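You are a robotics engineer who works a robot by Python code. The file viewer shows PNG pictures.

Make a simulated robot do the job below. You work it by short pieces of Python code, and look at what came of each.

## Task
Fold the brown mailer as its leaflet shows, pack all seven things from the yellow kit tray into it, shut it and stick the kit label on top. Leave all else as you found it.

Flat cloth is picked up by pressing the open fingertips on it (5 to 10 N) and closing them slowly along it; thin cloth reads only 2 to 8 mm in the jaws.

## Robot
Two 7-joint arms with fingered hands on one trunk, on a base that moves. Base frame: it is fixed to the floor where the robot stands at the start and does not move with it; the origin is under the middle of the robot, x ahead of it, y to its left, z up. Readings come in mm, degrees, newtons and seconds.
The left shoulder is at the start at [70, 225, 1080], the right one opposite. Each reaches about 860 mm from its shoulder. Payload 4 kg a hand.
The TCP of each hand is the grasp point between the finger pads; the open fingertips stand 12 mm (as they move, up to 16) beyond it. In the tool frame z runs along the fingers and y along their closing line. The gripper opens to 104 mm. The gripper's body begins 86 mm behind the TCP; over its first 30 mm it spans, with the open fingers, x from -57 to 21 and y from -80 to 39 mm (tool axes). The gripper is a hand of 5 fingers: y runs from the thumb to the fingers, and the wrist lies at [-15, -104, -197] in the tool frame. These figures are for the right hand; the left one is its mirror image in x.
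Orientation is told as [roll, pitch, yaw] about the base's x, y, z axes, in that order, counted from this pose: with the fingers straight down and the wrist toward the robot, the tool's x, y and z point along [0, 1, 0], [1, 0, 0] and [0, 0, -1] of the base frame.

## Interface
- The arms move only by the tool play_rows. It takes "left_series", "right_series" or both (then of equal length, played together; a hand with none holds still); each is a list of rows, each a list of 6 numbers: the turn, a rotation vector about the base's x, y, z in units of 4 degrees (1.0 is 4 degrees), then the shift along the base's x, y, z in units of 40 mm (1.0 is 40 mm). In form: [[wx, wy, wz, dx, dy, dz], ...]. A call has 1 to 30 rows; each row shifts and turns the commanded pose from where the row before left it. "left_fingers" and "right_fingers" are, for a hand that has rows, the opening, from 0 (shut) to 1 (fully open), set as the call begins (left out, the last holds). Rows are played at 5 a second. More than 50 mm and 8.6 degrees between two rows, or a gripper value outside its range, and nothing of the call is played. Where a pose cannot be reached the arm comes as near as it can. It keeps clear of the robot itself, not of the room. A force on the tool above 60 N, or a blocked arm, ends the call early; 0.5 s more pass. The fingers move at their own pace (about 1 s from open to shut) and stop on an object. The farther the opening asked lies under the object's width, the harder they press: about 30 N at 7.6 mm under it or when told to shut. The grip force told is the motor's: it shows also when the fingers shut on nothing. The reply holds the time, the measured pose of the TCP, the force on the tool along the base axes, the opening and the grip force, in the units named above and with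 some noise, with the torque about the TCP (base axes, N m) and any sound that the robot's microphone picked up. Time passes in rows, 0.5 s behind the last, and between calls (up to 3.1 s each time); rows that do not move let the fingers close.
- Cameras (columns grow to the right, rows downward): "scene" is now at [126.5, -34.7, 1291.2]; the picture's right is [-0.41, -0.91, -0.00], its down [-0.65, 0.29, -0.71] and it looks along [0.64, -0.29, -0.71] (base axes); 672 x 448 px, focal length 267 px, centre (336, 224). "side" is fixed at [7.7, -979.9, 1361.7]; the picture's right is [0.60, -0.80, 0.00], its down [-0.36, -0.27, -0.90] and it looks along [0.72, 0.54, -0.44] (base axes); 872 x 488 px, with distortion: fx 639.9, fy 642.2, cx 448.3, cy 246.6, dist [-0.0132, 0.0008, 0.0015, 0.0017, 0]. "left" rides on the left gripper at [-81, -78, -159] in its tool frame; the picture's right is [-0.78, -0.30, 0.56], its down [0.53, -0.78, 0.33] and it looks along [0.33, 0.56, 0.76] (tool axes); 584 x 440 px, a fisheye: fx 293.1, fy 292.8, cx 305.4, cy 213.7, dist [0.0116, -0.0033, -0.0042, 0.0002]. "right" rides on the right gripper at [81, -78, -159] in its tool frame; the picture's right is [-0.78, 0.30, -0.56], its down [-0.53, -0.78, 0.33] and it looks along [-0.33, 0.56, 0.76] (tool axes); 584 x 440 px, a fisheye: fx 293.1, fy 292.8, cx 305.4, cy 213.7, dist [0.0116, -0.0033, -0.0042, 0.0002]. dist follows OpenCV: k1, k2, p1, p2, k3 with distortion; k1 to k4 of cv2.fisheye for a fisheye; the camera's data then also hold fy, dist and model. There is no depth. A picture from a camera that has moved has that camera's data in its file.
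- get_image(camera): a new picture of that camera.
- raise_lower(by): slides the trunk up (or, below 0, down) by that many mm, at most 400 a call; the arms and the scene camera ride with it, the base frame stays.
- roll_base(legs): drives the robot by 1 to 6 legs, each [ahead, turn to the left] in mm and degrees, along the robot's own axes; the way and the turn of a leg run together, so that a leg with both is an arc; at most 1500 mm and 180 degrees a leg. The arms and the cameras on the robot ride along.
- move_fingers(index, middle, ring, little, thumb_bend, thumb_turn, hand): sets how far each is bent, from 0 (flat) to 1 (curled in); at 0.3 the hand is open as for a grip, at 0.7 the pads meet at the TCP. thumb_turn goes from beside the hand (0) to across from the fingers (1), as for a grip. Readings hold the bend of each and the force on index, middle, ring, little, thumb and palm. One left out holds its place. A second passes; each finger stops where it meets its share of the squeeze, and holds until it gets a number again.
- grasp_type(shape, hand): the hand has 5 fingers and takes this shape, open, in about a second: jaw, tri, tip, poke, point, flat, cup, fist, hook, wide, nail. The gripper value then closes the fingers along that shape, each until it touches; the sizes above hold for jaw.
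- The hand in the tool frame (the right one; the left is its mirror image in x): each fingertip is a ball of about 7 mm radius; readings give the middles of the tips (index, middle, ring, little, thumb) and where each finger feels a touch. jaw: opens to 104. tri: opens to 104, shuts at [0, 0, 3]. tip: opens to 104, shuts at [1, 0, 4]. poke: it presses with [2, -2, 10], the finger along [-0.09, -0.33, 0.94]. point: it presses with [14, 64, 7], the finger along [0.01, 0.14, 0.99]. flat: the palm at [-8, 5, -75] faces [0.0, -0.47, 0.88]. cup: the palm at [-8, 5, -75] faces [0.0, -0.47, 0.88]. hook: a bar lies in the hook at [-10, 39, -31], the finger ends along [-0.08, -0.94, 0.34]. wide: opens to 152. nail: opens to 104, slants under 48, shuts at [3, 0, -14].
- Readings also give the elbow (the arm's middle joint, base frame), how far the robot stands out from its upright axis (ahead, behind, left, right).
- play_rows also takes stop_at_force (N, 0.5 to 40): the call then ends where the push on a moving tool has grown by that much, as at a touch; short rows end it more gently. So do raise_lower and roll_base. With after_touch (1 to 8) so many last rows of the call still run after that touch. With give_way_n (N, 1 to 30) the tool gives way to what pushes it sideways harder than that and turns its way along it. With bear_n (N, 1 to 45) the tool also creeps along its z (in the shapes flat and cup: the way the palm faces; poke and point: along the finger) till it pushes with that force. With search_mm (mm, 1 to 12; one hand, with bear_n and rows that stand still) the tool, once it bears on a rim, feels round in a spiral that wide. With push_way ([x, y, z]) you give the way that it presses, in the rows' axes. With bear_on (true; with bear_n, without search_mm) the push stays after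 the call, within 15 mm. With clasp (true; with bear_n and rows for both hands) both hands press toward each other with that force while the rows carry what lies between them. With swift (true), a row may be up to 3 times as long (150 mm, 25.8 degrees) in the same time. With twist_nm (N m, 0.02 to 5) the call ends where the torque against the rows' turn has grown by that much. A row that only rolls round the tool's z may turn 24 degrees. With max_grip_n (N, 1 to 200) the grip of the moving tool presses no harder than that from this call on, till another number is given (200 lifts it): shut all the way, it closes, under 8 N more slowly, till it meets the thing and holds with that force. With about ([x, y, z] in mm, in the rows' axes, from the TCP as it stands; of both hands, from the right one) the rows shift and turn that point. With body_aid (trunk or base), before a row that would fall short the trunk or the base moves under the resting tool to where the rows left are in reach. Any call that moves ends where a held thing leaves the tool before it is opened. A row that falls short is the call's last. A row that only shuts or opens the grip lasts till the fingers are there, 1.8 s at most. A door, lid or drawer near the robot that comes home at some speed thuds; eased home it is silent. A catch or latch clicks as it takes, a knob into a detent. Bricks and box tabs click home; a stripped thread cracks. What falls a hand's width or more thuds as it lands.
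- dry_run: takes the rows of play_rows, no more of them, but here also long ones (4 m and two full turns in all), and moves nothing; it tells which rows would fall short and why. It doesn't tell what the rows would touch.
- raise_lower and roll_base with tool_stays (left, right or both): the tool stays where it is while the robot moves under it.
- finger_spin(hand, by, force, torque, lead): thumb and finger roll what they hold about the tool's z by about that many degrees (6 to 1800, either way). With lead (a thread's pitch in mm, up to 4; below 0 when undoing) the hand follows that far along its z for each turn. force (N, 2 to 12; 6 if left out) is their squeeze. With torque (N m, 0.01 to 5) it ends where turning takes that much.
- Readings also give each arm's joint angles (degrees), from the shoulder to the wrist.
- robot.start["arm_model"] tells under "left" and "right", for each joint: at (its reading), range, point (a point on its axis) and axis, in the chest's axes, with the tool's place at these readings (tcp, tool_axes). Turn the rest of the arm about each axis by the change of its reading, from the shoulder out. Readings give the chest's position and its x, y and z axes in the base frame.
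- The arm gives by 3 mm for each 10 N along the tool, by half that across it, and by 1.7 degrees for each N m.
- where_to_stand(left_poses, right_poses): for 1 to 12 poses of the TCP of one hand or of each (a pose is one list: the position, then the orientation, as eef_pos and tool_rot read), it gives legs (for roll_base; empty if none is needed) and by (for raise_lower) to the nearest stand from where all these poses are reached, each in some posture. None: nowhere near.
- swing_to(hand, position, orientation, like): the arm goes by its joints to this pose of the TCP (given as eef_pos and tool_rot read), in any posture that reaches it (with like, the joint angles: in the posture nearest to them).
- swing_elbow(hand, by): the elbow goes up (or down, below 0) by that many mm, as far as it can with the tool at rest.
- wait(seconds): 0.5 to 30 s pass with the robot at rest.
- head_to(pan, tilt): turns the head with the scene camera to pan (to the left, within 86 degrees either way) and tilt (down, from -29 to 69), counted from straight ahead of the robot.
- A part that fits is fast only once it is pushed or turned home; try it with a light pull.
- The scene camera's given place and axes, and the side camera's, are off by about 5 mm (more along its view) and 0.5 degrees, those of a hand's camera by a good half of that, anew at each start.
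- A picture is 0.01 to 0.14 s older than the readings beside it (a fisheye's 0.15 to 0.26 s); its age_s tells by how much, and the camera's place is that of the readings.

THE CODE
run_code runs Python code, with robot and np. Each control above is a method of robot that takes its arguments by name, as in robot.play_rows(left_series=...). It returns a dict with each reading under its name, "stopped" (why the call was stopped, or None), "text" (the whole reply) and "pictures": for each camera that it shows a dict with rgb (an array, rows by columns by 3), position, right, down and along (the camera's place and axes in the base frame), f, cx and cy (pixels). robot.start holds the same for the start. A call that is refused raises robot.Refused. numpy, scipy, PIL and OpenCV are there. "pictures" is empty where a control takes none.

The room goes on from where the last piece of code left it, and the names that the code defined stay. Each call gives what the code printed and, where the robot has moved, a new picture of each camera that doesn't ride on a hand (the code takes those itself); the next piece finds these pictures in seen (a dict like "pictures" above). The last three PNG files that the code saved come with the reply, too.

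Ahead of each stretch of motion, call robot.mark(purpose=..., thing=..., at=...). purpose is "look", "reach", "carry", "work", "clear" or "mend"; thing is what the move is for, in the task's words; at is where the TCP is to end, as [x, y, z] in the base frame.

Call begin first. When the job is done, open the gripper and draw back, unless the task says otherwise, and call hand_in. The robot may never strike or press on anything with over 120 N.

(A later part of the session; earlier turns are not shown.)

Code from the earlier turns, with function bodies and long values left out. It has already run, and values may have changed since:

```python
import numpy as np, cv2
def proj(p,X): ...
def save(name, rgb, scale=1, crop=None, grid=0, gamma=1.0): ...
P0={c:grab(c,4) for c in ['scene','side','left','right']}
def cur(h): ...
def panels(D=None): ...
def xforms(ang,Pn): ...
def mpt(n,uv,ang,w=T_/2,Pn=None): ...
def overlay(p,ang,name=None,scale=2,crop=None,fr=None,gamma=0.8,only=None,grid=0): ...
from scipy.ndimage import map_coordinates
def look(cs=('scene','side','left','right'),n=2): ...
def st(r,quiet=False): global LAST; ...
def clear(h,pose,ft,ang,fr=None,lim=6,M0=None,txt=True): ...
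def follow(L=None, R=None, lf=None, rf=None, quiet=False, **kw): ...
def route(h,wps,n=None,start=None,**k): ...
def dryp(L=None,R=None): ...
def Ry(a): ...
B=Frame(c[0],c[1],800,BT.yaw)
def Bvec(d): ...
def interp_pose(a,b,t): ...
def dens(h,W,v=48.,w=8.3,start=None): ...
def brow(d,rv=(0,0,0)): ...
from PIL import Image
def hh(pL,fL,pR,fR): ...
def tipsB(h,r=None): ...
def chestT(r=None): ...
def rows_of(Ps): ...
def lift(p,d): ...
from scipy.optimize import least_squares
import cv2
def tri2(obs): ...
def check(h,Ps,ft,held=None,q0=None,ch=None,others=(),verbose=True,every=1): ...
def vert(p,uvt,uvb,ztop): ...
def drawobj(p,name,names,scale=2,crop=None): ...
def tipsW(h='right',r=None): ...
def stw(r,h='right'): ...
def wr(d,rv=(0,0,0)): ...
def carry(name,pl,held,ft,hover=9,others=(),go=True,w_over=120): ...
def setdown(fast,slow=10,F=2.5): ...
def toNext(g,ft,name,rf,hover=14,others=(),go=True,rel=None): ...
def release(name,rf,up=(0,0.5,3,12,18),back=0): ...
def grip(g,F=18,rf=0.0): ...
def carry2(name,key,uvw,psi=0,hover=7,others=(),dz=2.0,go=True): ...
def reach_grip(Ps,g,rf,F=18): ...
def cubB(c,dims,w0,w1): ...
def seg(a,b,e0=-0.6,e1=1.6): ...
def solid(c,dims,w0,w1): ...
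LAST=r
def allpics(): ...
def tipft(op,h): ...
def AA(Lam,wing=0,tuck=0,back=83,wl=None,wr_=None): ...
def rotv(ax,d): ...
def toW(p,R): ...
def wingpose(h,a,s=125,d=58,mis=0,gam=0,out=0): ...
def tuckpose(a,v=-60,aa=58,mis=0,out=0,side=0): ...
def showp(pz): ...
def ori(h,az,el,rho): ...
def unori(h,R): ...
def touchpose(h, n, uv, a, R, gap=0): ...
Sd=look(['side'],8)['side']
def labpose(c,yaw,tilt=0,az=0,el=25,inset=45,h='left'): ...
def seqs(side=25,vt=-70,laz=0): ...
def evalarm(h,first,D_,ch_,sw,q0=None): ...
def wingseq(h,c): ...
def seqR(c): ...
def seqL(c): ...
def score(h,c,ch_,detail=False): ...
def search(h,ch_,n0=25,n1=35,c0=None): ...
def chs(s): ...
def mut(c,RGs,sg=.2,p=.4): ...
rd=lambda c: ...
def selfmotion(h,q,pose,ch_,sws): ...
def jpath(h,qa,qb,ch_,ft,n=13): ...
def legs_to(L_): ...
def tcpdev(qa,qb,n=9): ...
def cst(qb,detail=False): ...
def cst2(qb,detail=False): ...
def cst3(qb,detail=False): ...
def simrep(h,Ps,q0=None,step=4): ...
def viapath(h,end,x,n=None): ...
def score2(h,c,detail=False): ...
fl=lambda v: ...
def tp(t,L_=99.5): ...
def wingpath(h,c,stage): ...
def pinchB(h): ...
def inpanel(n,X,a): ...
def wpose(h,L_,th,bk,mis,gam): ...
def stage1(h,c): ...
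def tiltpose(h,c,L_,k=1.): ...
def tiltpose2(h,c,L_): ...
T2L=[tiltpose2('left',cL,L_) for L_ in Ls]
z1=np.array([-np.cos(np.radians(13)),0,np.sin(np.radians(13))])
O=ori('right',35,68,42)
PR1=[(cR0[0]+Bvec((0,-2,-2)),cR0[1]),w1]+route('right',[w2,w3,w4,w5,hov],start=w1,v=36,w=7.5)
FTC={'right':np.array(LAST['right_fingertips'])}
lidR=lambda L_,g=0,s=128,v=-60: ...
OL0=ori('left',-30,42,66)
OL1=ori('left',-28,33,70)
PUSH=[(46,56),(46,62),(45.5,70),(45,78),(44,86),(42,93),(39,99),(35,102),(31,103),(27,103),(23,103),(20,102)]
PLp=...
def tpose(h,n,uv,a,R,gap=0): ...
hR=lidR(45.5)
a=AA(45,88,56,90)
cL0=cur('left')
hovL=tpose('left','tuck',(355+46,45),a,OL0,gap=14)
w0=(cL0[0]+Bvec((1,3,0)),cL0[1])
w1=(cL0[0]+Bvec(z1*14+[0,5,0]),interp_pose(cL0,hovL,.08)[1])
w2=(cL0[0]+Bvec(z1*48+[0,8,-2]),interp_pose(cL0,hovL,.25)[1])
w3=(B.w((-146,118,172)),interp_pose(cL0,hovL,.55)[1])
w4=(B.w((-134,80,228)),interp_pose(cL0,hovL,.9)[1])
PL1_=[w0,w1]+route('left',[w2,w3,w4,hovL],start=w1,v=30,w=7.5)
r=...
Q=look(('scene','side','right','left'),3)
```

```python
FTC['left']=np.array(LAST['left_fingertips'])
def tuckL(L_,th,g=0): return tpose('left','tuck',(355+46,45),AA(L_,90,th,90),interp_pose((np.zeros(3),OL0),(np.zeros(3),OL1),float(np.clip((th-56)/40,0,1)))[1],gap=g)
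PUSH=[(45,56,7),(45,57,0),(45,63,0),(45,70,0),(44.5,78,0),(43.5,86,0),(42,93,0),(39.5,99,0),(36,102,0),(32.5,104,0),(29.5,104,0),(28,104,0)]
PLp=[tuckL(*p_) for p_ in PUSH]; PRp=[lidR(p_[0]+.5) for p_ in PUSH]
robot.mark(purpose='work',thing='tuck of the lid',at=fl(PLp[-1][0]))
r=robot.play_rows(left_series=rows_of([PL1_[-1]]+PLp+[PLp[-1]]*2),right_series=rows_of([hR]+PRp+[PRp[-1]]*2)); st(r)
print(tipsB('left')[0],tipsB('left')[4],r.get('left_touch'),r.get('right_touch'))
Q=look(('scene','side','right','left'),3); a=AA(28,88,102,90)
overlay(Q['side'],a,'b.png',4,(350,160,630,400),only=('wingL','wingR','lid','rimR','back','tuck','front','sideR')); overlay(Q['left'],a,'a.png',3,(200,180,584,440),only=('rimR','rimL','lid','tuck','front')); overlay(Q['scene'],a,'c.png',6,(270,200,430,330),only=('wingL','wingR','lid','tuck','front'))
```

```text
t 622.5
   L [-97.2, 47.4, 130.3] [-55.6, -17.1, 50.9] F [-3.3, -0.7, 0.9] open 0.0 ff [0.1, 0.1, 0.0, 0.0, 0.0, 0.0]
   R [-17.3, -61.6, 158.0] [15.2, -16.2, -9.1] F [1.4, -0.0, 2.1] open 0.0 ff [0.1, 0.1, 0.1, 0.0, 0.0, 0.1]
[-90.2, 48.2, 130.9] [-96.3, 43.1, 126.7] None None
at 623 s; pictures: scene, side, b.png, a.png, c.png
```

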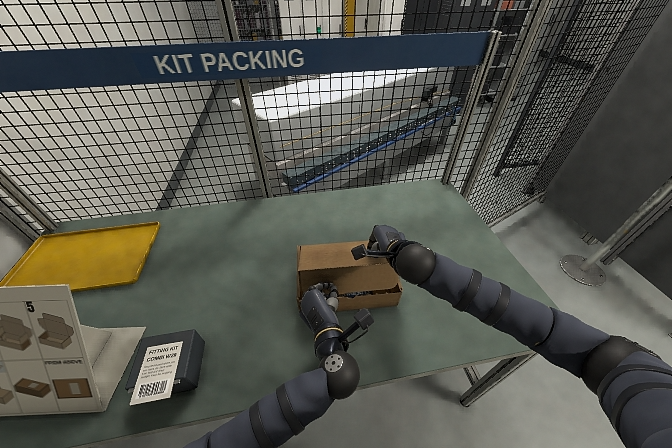

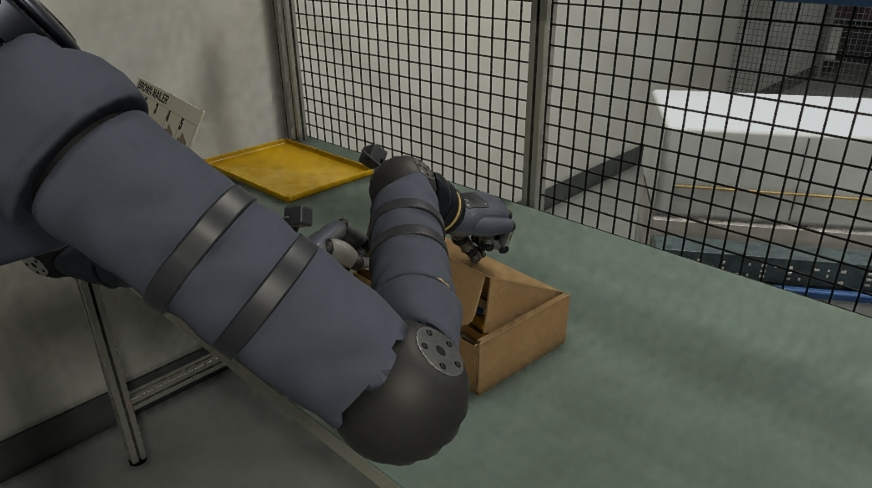

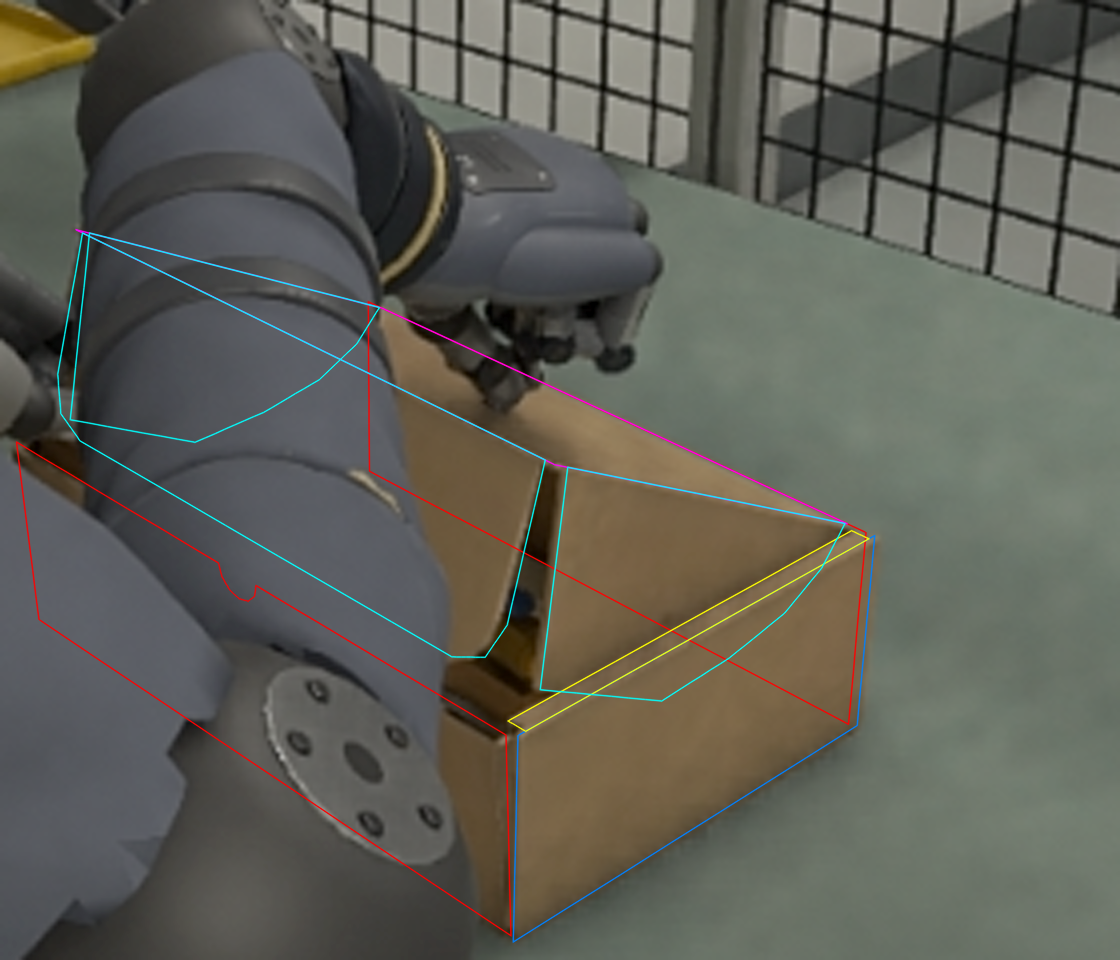

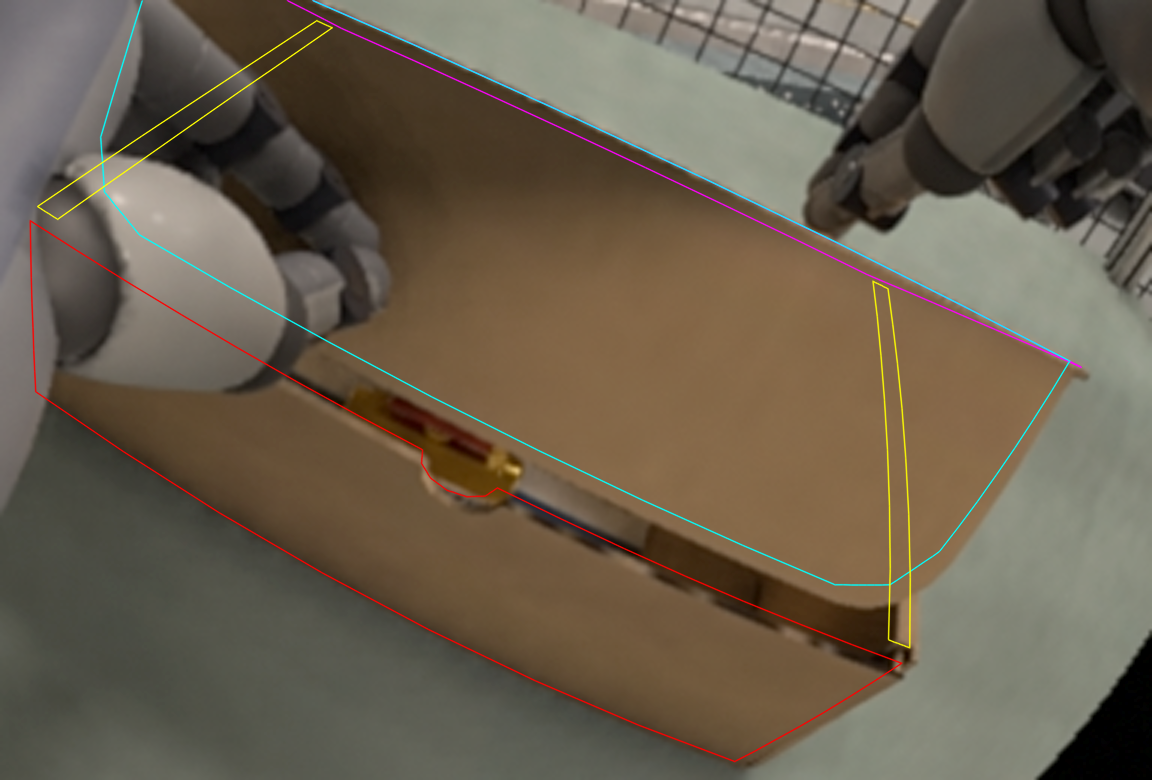

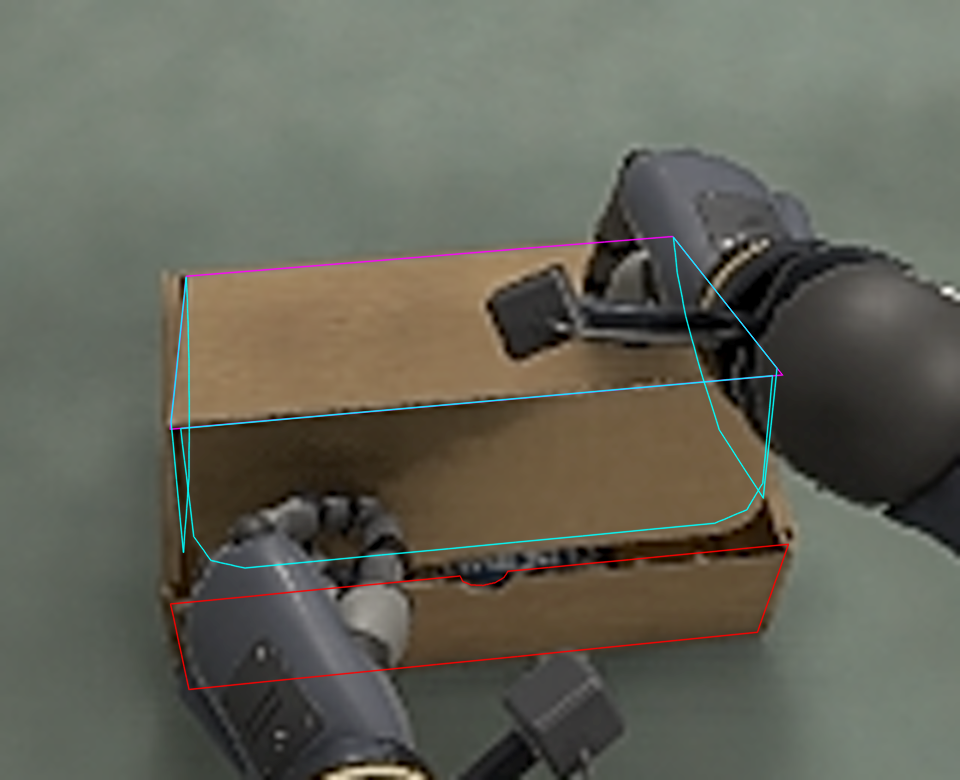

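```python
def tuckL2(L_,th,aa=46,g=0): return tpose('left','tuck',(355+aa,45),AA(L_,90,th,90),OL1,gap=g)
PUSH=[(27.7,106.5,46),(26.5,108,46),(24.5,108,45.5),(22.5,108,45),(20.5,107.5,44)]
PL2_=[tuckL2(*p_) for p_ in PUSH]; PR2_=[lidR(p_[0]+.5) for p_ in PUSH]
print(clear('left',PL2_[-1],FTC['left'],dict(AA(20.5,90,103,90),front=85),lim=12))
r=robot.play_rows(left_series=rows_of([PLp[-1]]+PL2_+[PL2_[-1]]*2),right_series=rows_of([PRp[-1]]+PR2_+[PR2_[-1]]*2)); st(r)
print(tipsB('left')[0],tipsB('left')[4],r.get('left_touch'),r.get('right_touch'))
Q=look(('scene','side','left'),3); a=dict(AA(20.5,88,102,90),front=85)
overlay(Q['side'],a,'b.png',6,(440,240,600,400),only=('wingR','lid','back','tuck')); save('a.png',Q['left']['rgb'],3,(200,180,584,440),gamma=.7); save('c.png',Q['scene']['rgb'],6,(270,200,430,330),gamma=.7)
```

```text
index-tuck:-3.2, thumb-tuck:2.8, thumb-front:9.0
t 624.1
   L [-97.3, 46.8, 106.5] [-55.4, -17.0, 50.8] F [-2.6, 0.2, 1.0] open 0.0 ff [0.0, 0.1, 0.0, 0.1, 0.0, 0.1]
   R [-25.9, -61.8, 144.9] [15.2, -16.2, -9.1] F [2.8, -0.2, 3.5] open 0.0 ff [0.0, 0.1, 0.1, 0.0, 0.0, 0.0]
[-91.8, 47.7, 107.9] [-96.4, 42.4, 102.9] None None
at 624 s; pictures: scene, side, b.png, a.png, c.png
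```

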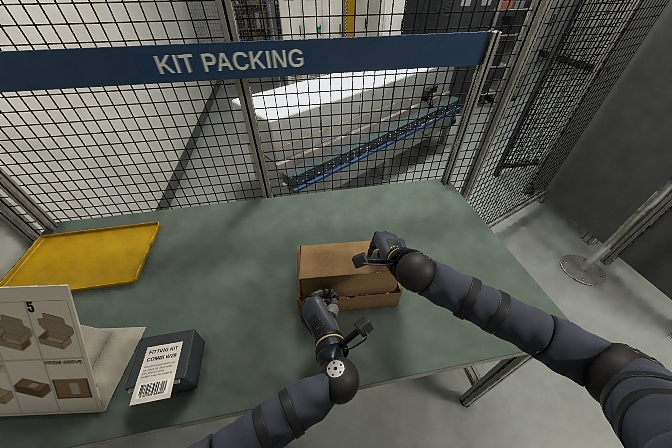

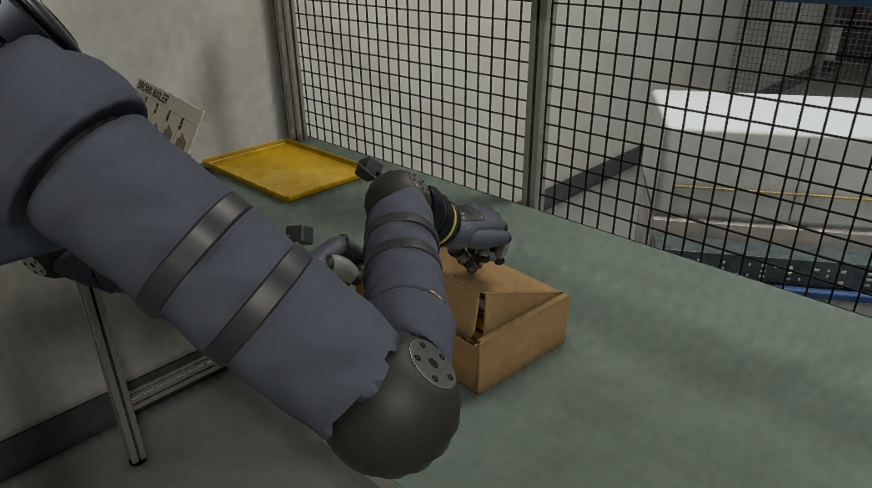

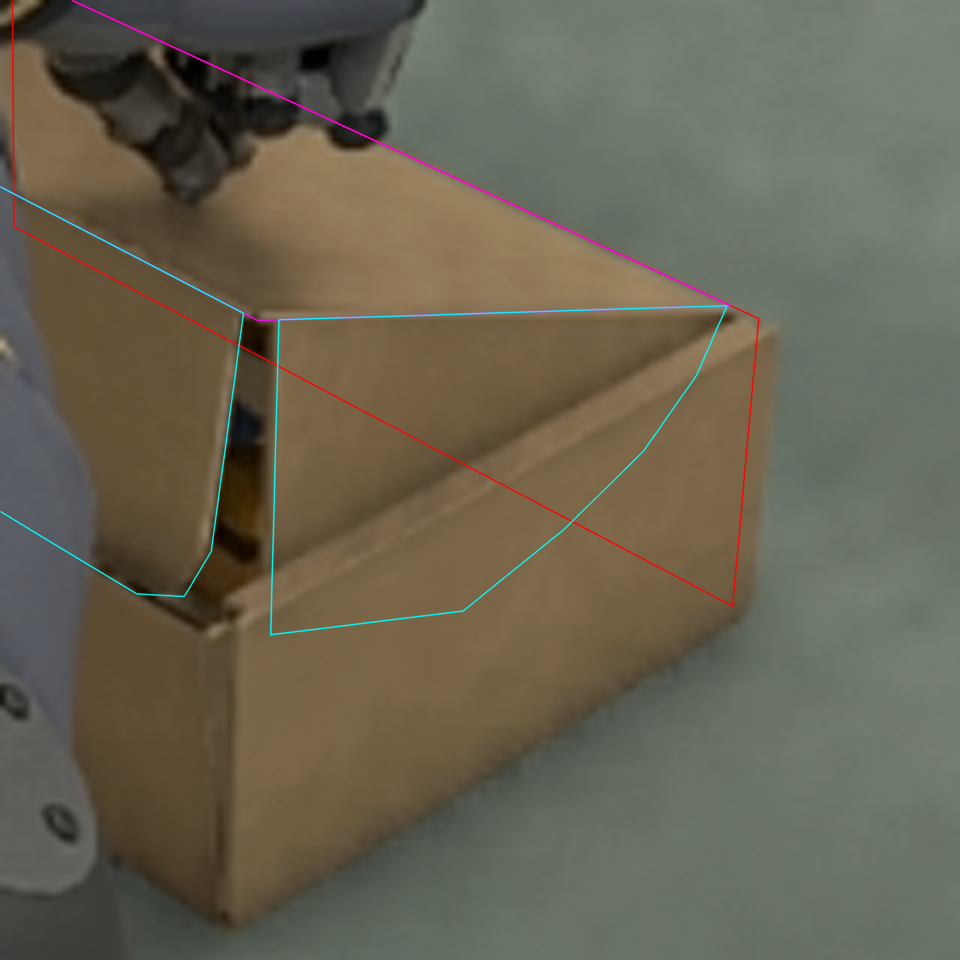

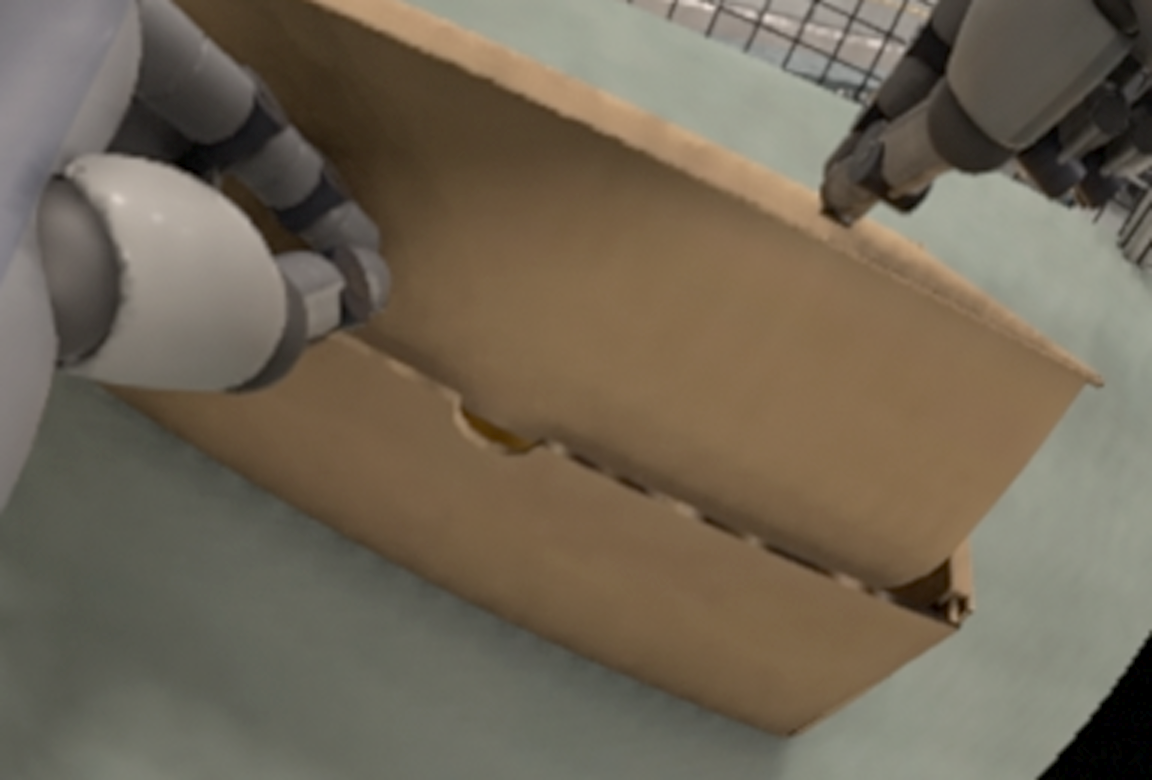

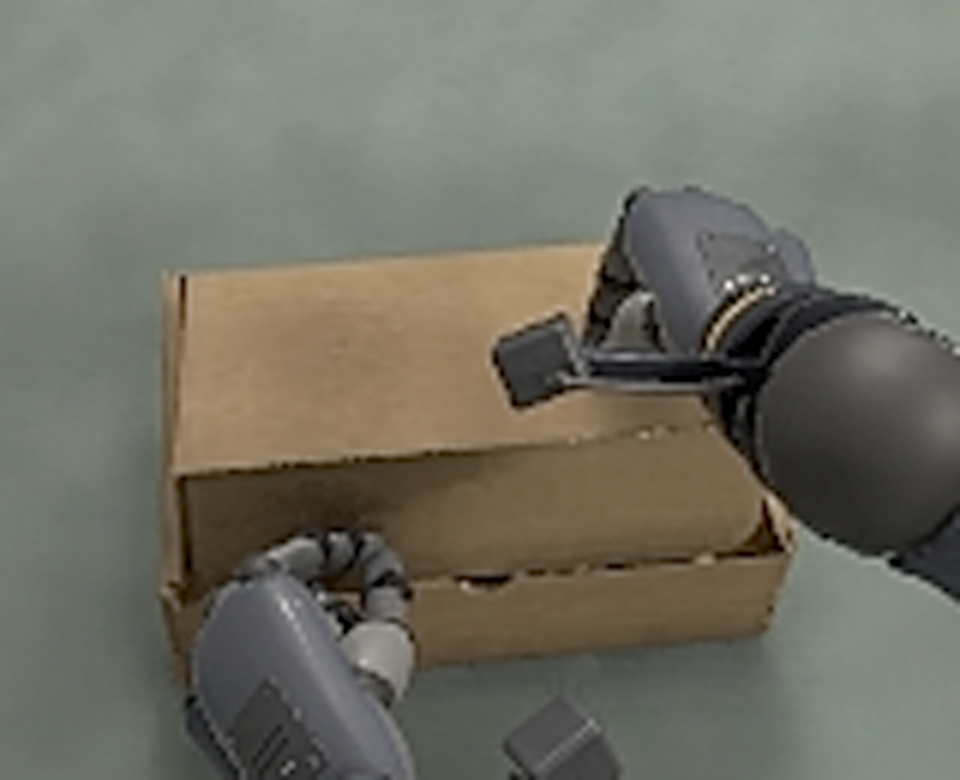

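```python
Ls=(19.5,17.5,15,12,9,6.5,4.5); bk=((0,0,0),(-3,0,0),(-9,0,1),(-22,2,5),(-40,8,12),(-56,18,20),(-62,24,24))
PR3=[lidR(L_) for L_ in Ls]; PL3=[lift(PL2_[-1],d) for d in bk]
robot.mark(purpose='work',thing='lid of the brown mailer',at=fl(lidR(-1)[0]))
r=robot.play_rows(left_series=rows_of([PL2_[-1]]+PL3),right_series=rows_of([PR2_[-1]]+PR3)); st(r)
if r['stopped'] is None:
    r=robot.play_rows(right_series=[brow((0,0,-3))]*8,stop_at_force=8); st(r)
print(tipsB('right')[0],tipsB('right')[4])
Q=look(('scene','side','left'),3); a=dict(AA(0,88,88,90),front=85)
overlay(Q['side'],a,'b.png',6,(440,240,600,400),only=('lid',)); save('a.png',Q['left']['rgb'],3,(200,140,584,440),gamma=.7); save('c.png',Q['scene']['rgb'],6,(270,200,430,330),gamma=.7)
```

```text
t 626.1
   L [-157.7, 69.9, 131.0] [-55.4, -16.9, 50.9] F [-0.3, -0.2, -0.3] open 0.0 ff [0.1, 0.0, 0.0, 0.0, 0.0, 0.0]
   R [-36.5, -61.7, 107.6] [15.2, -16.2, -9.1] F [-0.0, 0.2, 2.0] open 0.0 ff [0.1, 0.1, 0.0, 0.1, 0.0, 0.0]
t 628.1
   L [-158.0, 70.0, 131.0] [-55.4, -16.9, 50.9] F [-0.2, 0.4, -0.1] open 0.0 ff [0.0, 0.1, 0.1, 0.0, 0.1, 0.0]
   R [-35.7, -59.8, 94.6] [15.2, -16.2, -9.1] F [0.3, 0.8, 2.8] open 0.0 ff [0.0, 0.1, 0.0, 0.0, 0.0, 0.0]
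   >> stopped in row 7 (right hand): the force on the tool changed by as much as was asked; the commanded pose now lies on the row's line, as far along as the tool got
[-27.8, -58.3, 92.8] [-36.5, -60.3, 92.3]
at 628 s; pictures: scene, side, b.png, a.png, c.png
```

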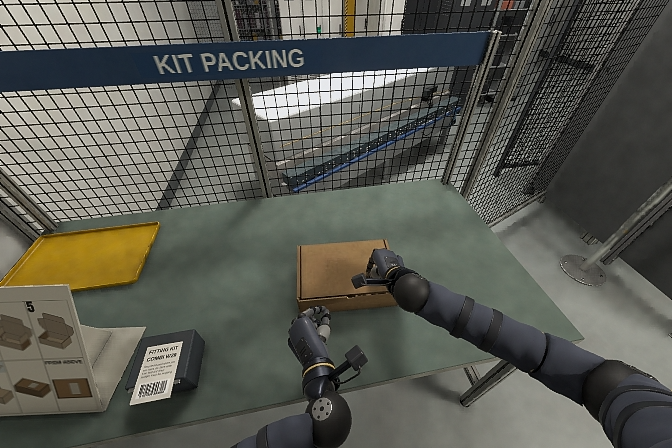

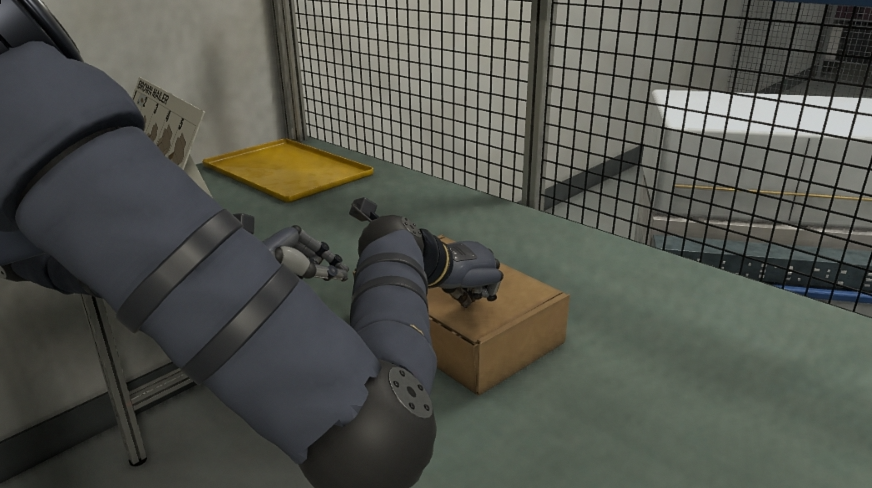

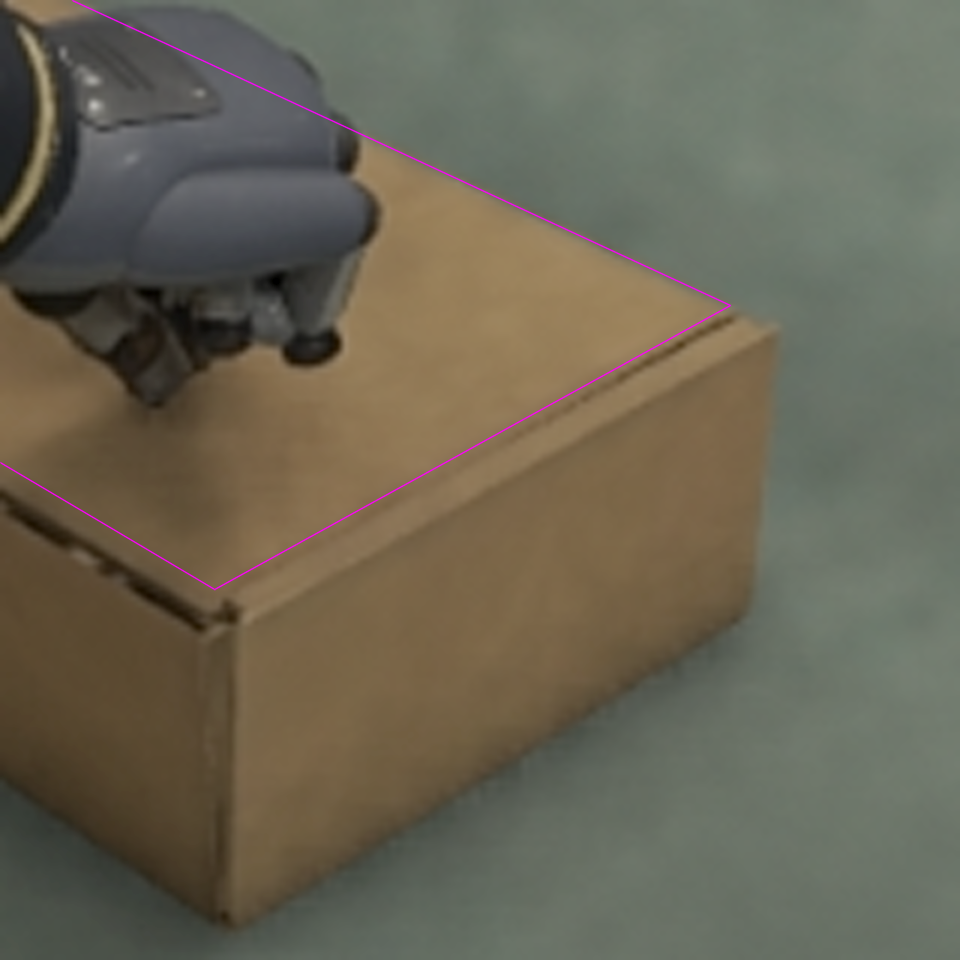

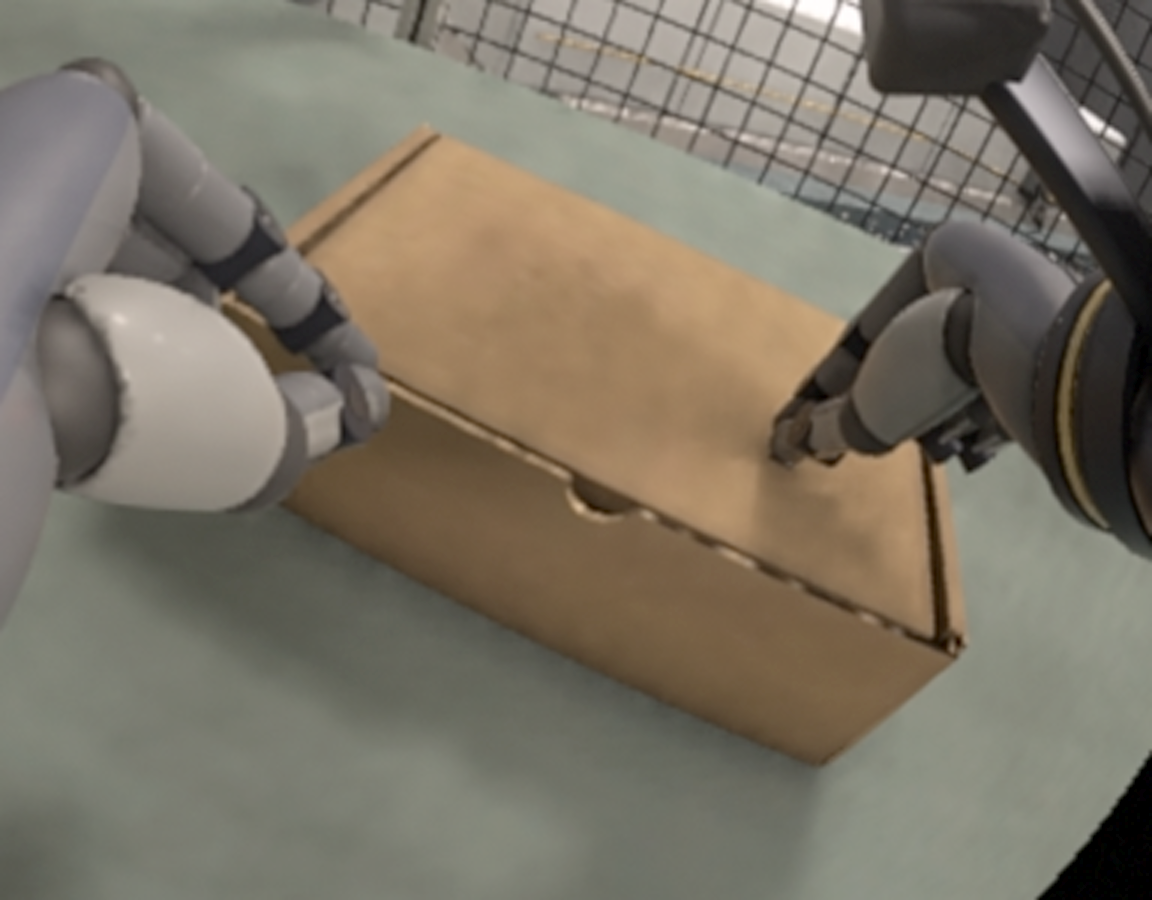

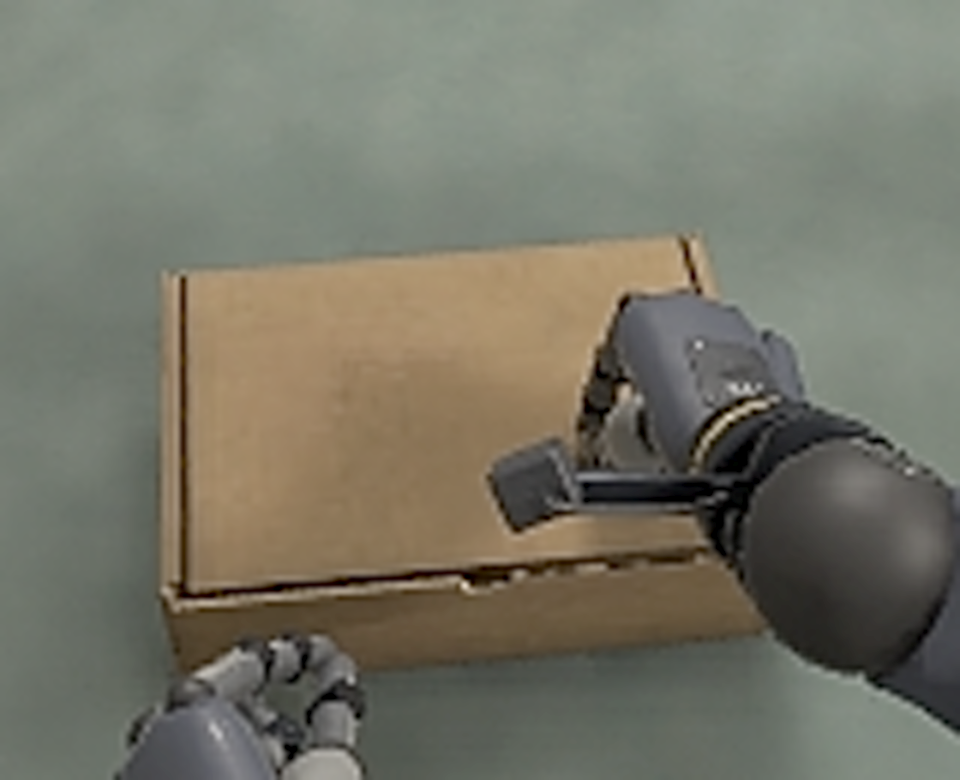

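```python
Q=look(('scene','side'),6)
save('a.png',Q['scene']['rgb'],10,(115,320,215,415),gamma=0.8,grid=10)
def corners(p_,guess,z=878,half=9):
    # refine the four label edges in picture p_, given 3D guesses of the corners
    g=cv2.cvtColor(p_['rgb'],cv2.COLOR_RGB2GRAY).astype(float); lines=[]
    cen=np.mean(guess,0)
    for i in range(4):
        a_,b_=guess[i],guess[(i+1)%4]; pts=[]
        for t in np.linspace(.12,.88,16):
            X=a_+(b_-a_)*t; n3=np.cross(b_-a_,[0,0,1]); n3/=np.linalg.norm(n3); n3*=np.sign(n3@(X-cen))
            ss=np.linspace(-half,half,73); uv=proj(p_,X+ss[:,None]*n3); pr=map_coordinates(g,[uv[:,1],uv[:,0]],order=1); d=np.convolve(-np.gradient(pr),np.ones(5)/5,'same')
            k=d[4:-4].argmax()+4; w=np.clip(d[max(0,k-8):k+9],0,None)**2; s_=(w*ss[max(0,k-8):k+9]).sum()/w.sum(); pts.append(X+s_*n3)
        pts=np.array(pts)[:,:2]; m=np.median(pts,0); u_=np.linalg.svd(pts-m)[2][0]; res=np.abs((pts-m)@[-u_[1],u_[0]]); ok=res<max(.6,2*np.median(res)); m=pts[ok].mean(0); u_=np.linalg.svd(pts[ok]-m)[2][0]; lines.append((m,u_))
    out=[]
    for i in range(4):
        (m1,u1),(m2,u2)=lines[i-1],lines[i]; t=np.linalg.solve(np.c_[u1,-u2],m2-m1); out.append(np.r_[m1+u1*t[0],guess[i][2]])
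    return np.array(out)
G0=np.array([(606,-54,880),(491,-43,880),(500,33,880),(615,22,880.)])
OBS=[]
for nm,p_ in (('scene',Q['scene']),('side',Sd),('P0scene',P0['scene']),('P0left',P0['left'])):
    c_=corners(p_,corners(p_,G0),half=4); print(nm,c_.round(1)[:,:2].tolist()); OBS.append((p_,proj(p_,c_)))
LC=np.array([tri2([(p_,uv[i]) for p_,uv in OBS]) if False else least_squares(lambda X:np.concatenate([(proj(p_,X[None])[0]-uv[i])*np.linalg.norm(X-p_['position'])/p_['f'] for p_,uv in OBS]),G0[i]).x for i in range(4)]); print(LC.round(1),np.linalg.norm(LC-np.roll(LC,1,0),axis=1).round(1))
```

```text
scene [[605.1, -53.5], [491.0, -42.0], [498.5, 36.1], [612.4, 21.9]]
side [[600.2, -63.0], [487.2, -52.2], [494.7, 24.8], [608.2, 12.9]]
P0scene [[602.0, -48.6], [486.3, -36.5], [494.4, 39.7], [608.3, 28.4]]
P0left [[607.0, -58.4], [493.8, -47.3], [501.7, 28.3], [614.8, 16.9]]
[[608.6 -51.5 873.6]
 [493.7 -39.5 872.3]
 [501.2  39.  872.4]
 [617.1  26.3 872. ]] [ 78.3 115.6  78.9 116.6]
at 628 s; pictures: a.png
```

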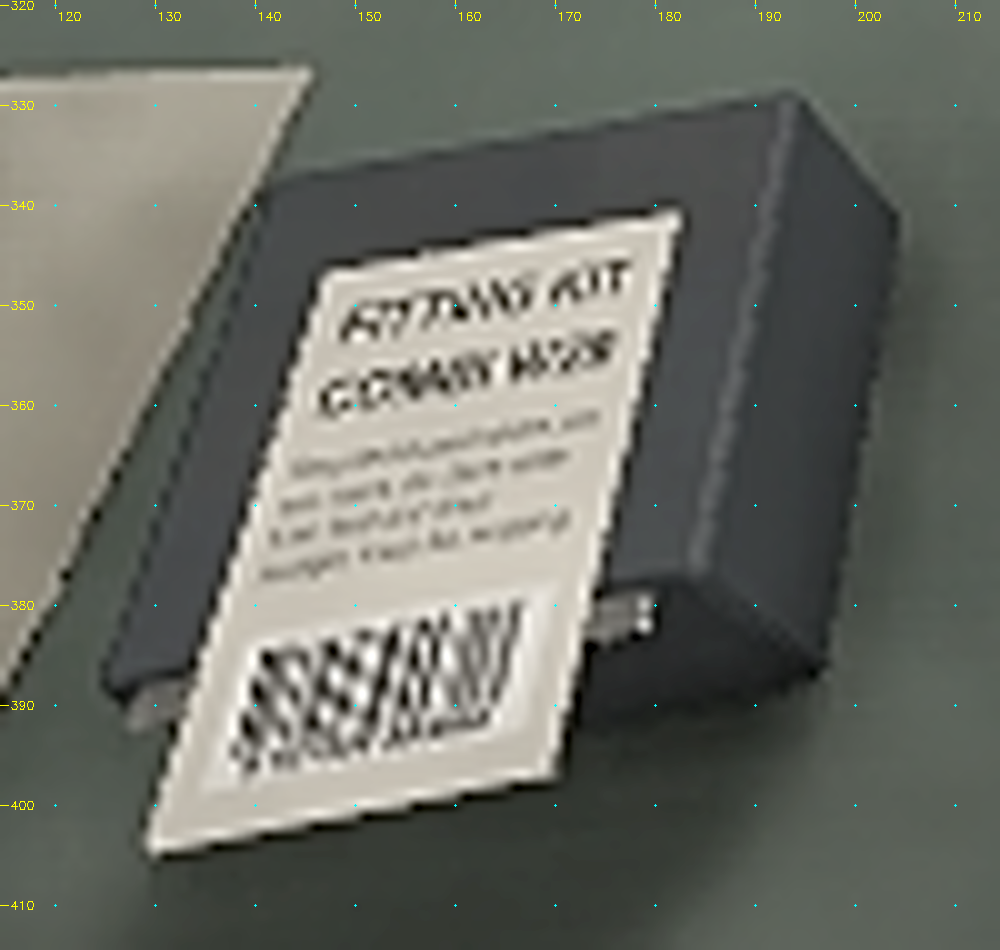

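```python
LAB=dict(c=np.array([555.1,-6.4,872.5]),yaw=-6.1)
chF=chestT()
def labseq(az,el,tilt):
    g=labpose(LAB['c'],LAB['yaw'],az=az,el=el,inset=43); dx=rotv([0,0,1],LAB['yaw'])@[1,0,0]
    pre=(g[0]-dx*50+[0,0,2],g[1]); c0=cur('left'); m=interp_pose(c0,pre,.55); m=(np.array([455,-170,905.]),m[1])
    P1=route('left',[m,pre],v=45,w=8)
    up=labpose(LAB['c']+[-15,0,45],LAB['yaw'],tilt=8,az=az,el=el); ov=labpose(B.w((0,-18,150)),B.yaw,tilt=tilt,az=az,el=el); dn=labpose(B.w((0,-18,86+58*np.sin(np.radians(tilt)))),B.yaw,tilt=tilt,az=az,el=el)
    return P1,dens('left',[g,up,ov,dn],v=45,w=8,start=pre)
for az in (-20,-8,5,20):
  for el,tilt in ((5,28),(15,20),(24,14)):
    P1,P2=labseq(az,el,tilt); print(az,el,end=' '); simrep('left',P1+P2,step=6)
```

```text
-20 5 left n 28 marg [62.0, 32.0, 66.0, 32.0, 47.0, 4.0, 3.0] q6 -111.0 -50.0 dq 12.0 ey 258.0 leaf 165 err 0.0 sw [19, 128, 152, 104, 45] qe [27.0, 9.0, -72.0, 82.0, -75.0, -50.0, 113.0]
-20 15 left n 28 marg [62.0, 33.0, 65.0, 30.0, 50.0, 13.0, 7.0] q6 -102.0 -49.0 dq 11.0 ey 262.0 leaf 176 err 0.0 sw [19, 138, 157, 106, 46] qe [27.0, 10.0, -73.0, 81.0, -72.0, -49.0, 110.0]
-20 24 left n 29 marg [61.0, 33.0, 64.0, 25.0, 53.0, 21.0, 10.0] q6 -94.0 -48.0 dq 10.0 ey 266.0 leaf 186 err 0.0 sw [19, 143, 160, 107, 48] qe [28.0, 10.0, -74.0, 82.0, -67.0, -48.0, 106.0]
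-8 5 left n 28 marg [60.0, 26.0, 67.0, 32.0, 53.0, 3.0, 13.0] q6 -112.0 -61.0 dq 12.0 ey 221.0 leaf 190 err 0.0 sw [19, 41, 149, 85, 36] qe [25.0, 3.0, -71.0, 78.0, -73.0, -61.0, 102.0]
-8 15 left n 28 marg [59.0, 26.0, 67.0, 28.0, 57.0, 11.0, 17.0] q6 -104.0 -61.0 dq 11.0 ey 223.0 leaf 201 err 0.0 sw [19, 48, 155, 86, 37] qe [26.0, 3.0, -73.0, 78.0, -70.0, -61.0, 101.0]
-8 24 left n 29 marg [58.0, 26.0, 66.0, 23.0, 61.0, 18.0, 20.0] q6 -97.0 -61.0 dq 10.0 ey 226.0 leaf 211 err 0.0 sw [19, 63, 158, 86, 38] qe [27.0, 3.0, -74.0, 78.0, -66.0, -61.0, 98.0]
5 5 left n 28 marg [58.0, 17.0, 69.0, 33.0, 58.0, 0.0, 23.0] q6 -115.0 -71.0 dq 12.0 ey 173.0 leaf 212 err 0.0 sw [18, 11, 140, 59, 29] qe [24.0, -6.0, -70.0, 71.0, -75.0, -71.0, 94.0]
5 15 left n 28 marg [56.0, 17.0, 69.0, 29.0, 63.0, 7.0, 27.0] q6 -108.0 -72.0 dq 11.0 ey 173.0 leaf 226 err 0.0 sw [19, 10, 147, 58, 29] qe [25.0, -6.0, -71.0, 70.0, -72.0, -72.0, 95.0]
5 24 left n 29 marg [56.0, 17.0, 69.0, 23.0, 68.0, 13.0, 31.0] q6 -102.0 -73.0 dq 10.0 ey 174.0 leaf 236 err 0.0 sw [19, 12, 150, 58, 30] qe [26.0, -6.0, -72.0, 70.0, -68.0, -73.0, 95.0]
20 5 left n 28 marg [52.0, 5.0, 70.0, 33.0, 60.0, 0.0, 34.0] q6 -115.0 -79.0 dq 12.0 ey 107.0 leaf 235 err 0.0 sw [18, 5, 108, 33, 16] qe [23.0, -18.0, -63.0, 56.0, -84.0, -80.0, 90.0]
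20 15 left n 28 marg [55.0, 5.0, 71.0, 30.0, 69.0, 2.0, 38.0] q6 -113.0 -80.0 dq 11.0 ey 107.0 leaf 246 err 0.0 sw [18, 4, 117, 37, 23] qe [26.0, -18.0, -68.0, 53.0, -76.0, -84.0, 94.0]
20 24 left n 29 marg [54.0, 5.0, 71.0, 24.0, 75.0, 7.0, 38.0] q6 -108.0 -80.0 dq 11.0 ey 106.0 leaf 257 err 0.0 sw [18, 5, 119, 37, 24] qe [27.0, -18.0, -69.0, 53.0, -72.0, -85.0, 95.0]
at 628 s; pictures: none, as the robot has not moved
```

```python
LAZ,LEL=-5,15
P1,P2=labseq(LAZ,LEL,20); check('left',P1,tipft(.3,'left'))
cR0=cur('right'); waitR=(B.w((30,-95,165)),cR0[1])
PRw=[lift(cR0,(0,0,3)),lift(cR0,(0,0,12))]+route('right',[lift(cR0,(8,-5,45)),waitR],start=lift(cR0,(0,0,12)),v=25)
print(len(P1),len(PRw)); print(dryp(P1,PRw))
robot.mark(purpose='reach',thing='kit label',at=fl(P1[-1][0]))
r=follow(L=P1,R=PRw,lf=0.3); stw(r,'left'); print(r['left_joint angles'])
Q=look(('scene','side','left','right'),4); a=dict(AA(0,88,88,90),front=85)
overlay(Q['right'],a,'b.png',2,only=('lid','front','rimL','rimR')); im=save(None,Q['left']['rgb'],2,gamma=.8)
uv=(proj(Q['left'],np.vstack([np.linspace(LC[i],LC[(i+1)%4],10) for i in range(4)]))+.5)*2; cv2.polylines(im,[uv.astype(np.int32)],True,(255,0,0),1); Image.fromarray(im).save('a.png'); save('c.png',Q['scene']['rgb'],6,(270,200,430,330),gamma=.7)
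```

```text
{'hand-disp': (47, 9), 'lim6': (10, 10), '-err': (0, 10), 'lim4': (30, 2)}
   swivel [19, 20, 30, 175] q end [-8.0, 59.0, -79.0, 88.0, -106.0, -105.0, 151.0]
11 8
every row is in reach
t 631.4
   L [-321.0, 433.0, 75.3] [0.6, -75.2, -1.3] F [-0.2, -0.5, -0.2] open 34.4 ff [0.0, 0.1, 0.0, 0.0, 0.0, 0.1]
   R [27.2, -96.6, 166.6] [15.2, -16.0, -9.1] F [1.1, -0.1, -0.8] open 0.0 ff [0.0, 0.0, 0.0, 0.0, 0.1, 0.0]
t 631.4 None [461.0, 4.1, 875.3] [0.6, -75.2, -11.7] F [-0.3, -0.5, -0.2] open 34.4 ff [0.0, 0.1, 0.0, 0.0, 0.0, 0.1]
[-8.7, 58.5, -77.9, 87.6, -106.3, -104.4, 150.6]
at 631 s; pictures: scene, side, b.png, a.png, c.png
```

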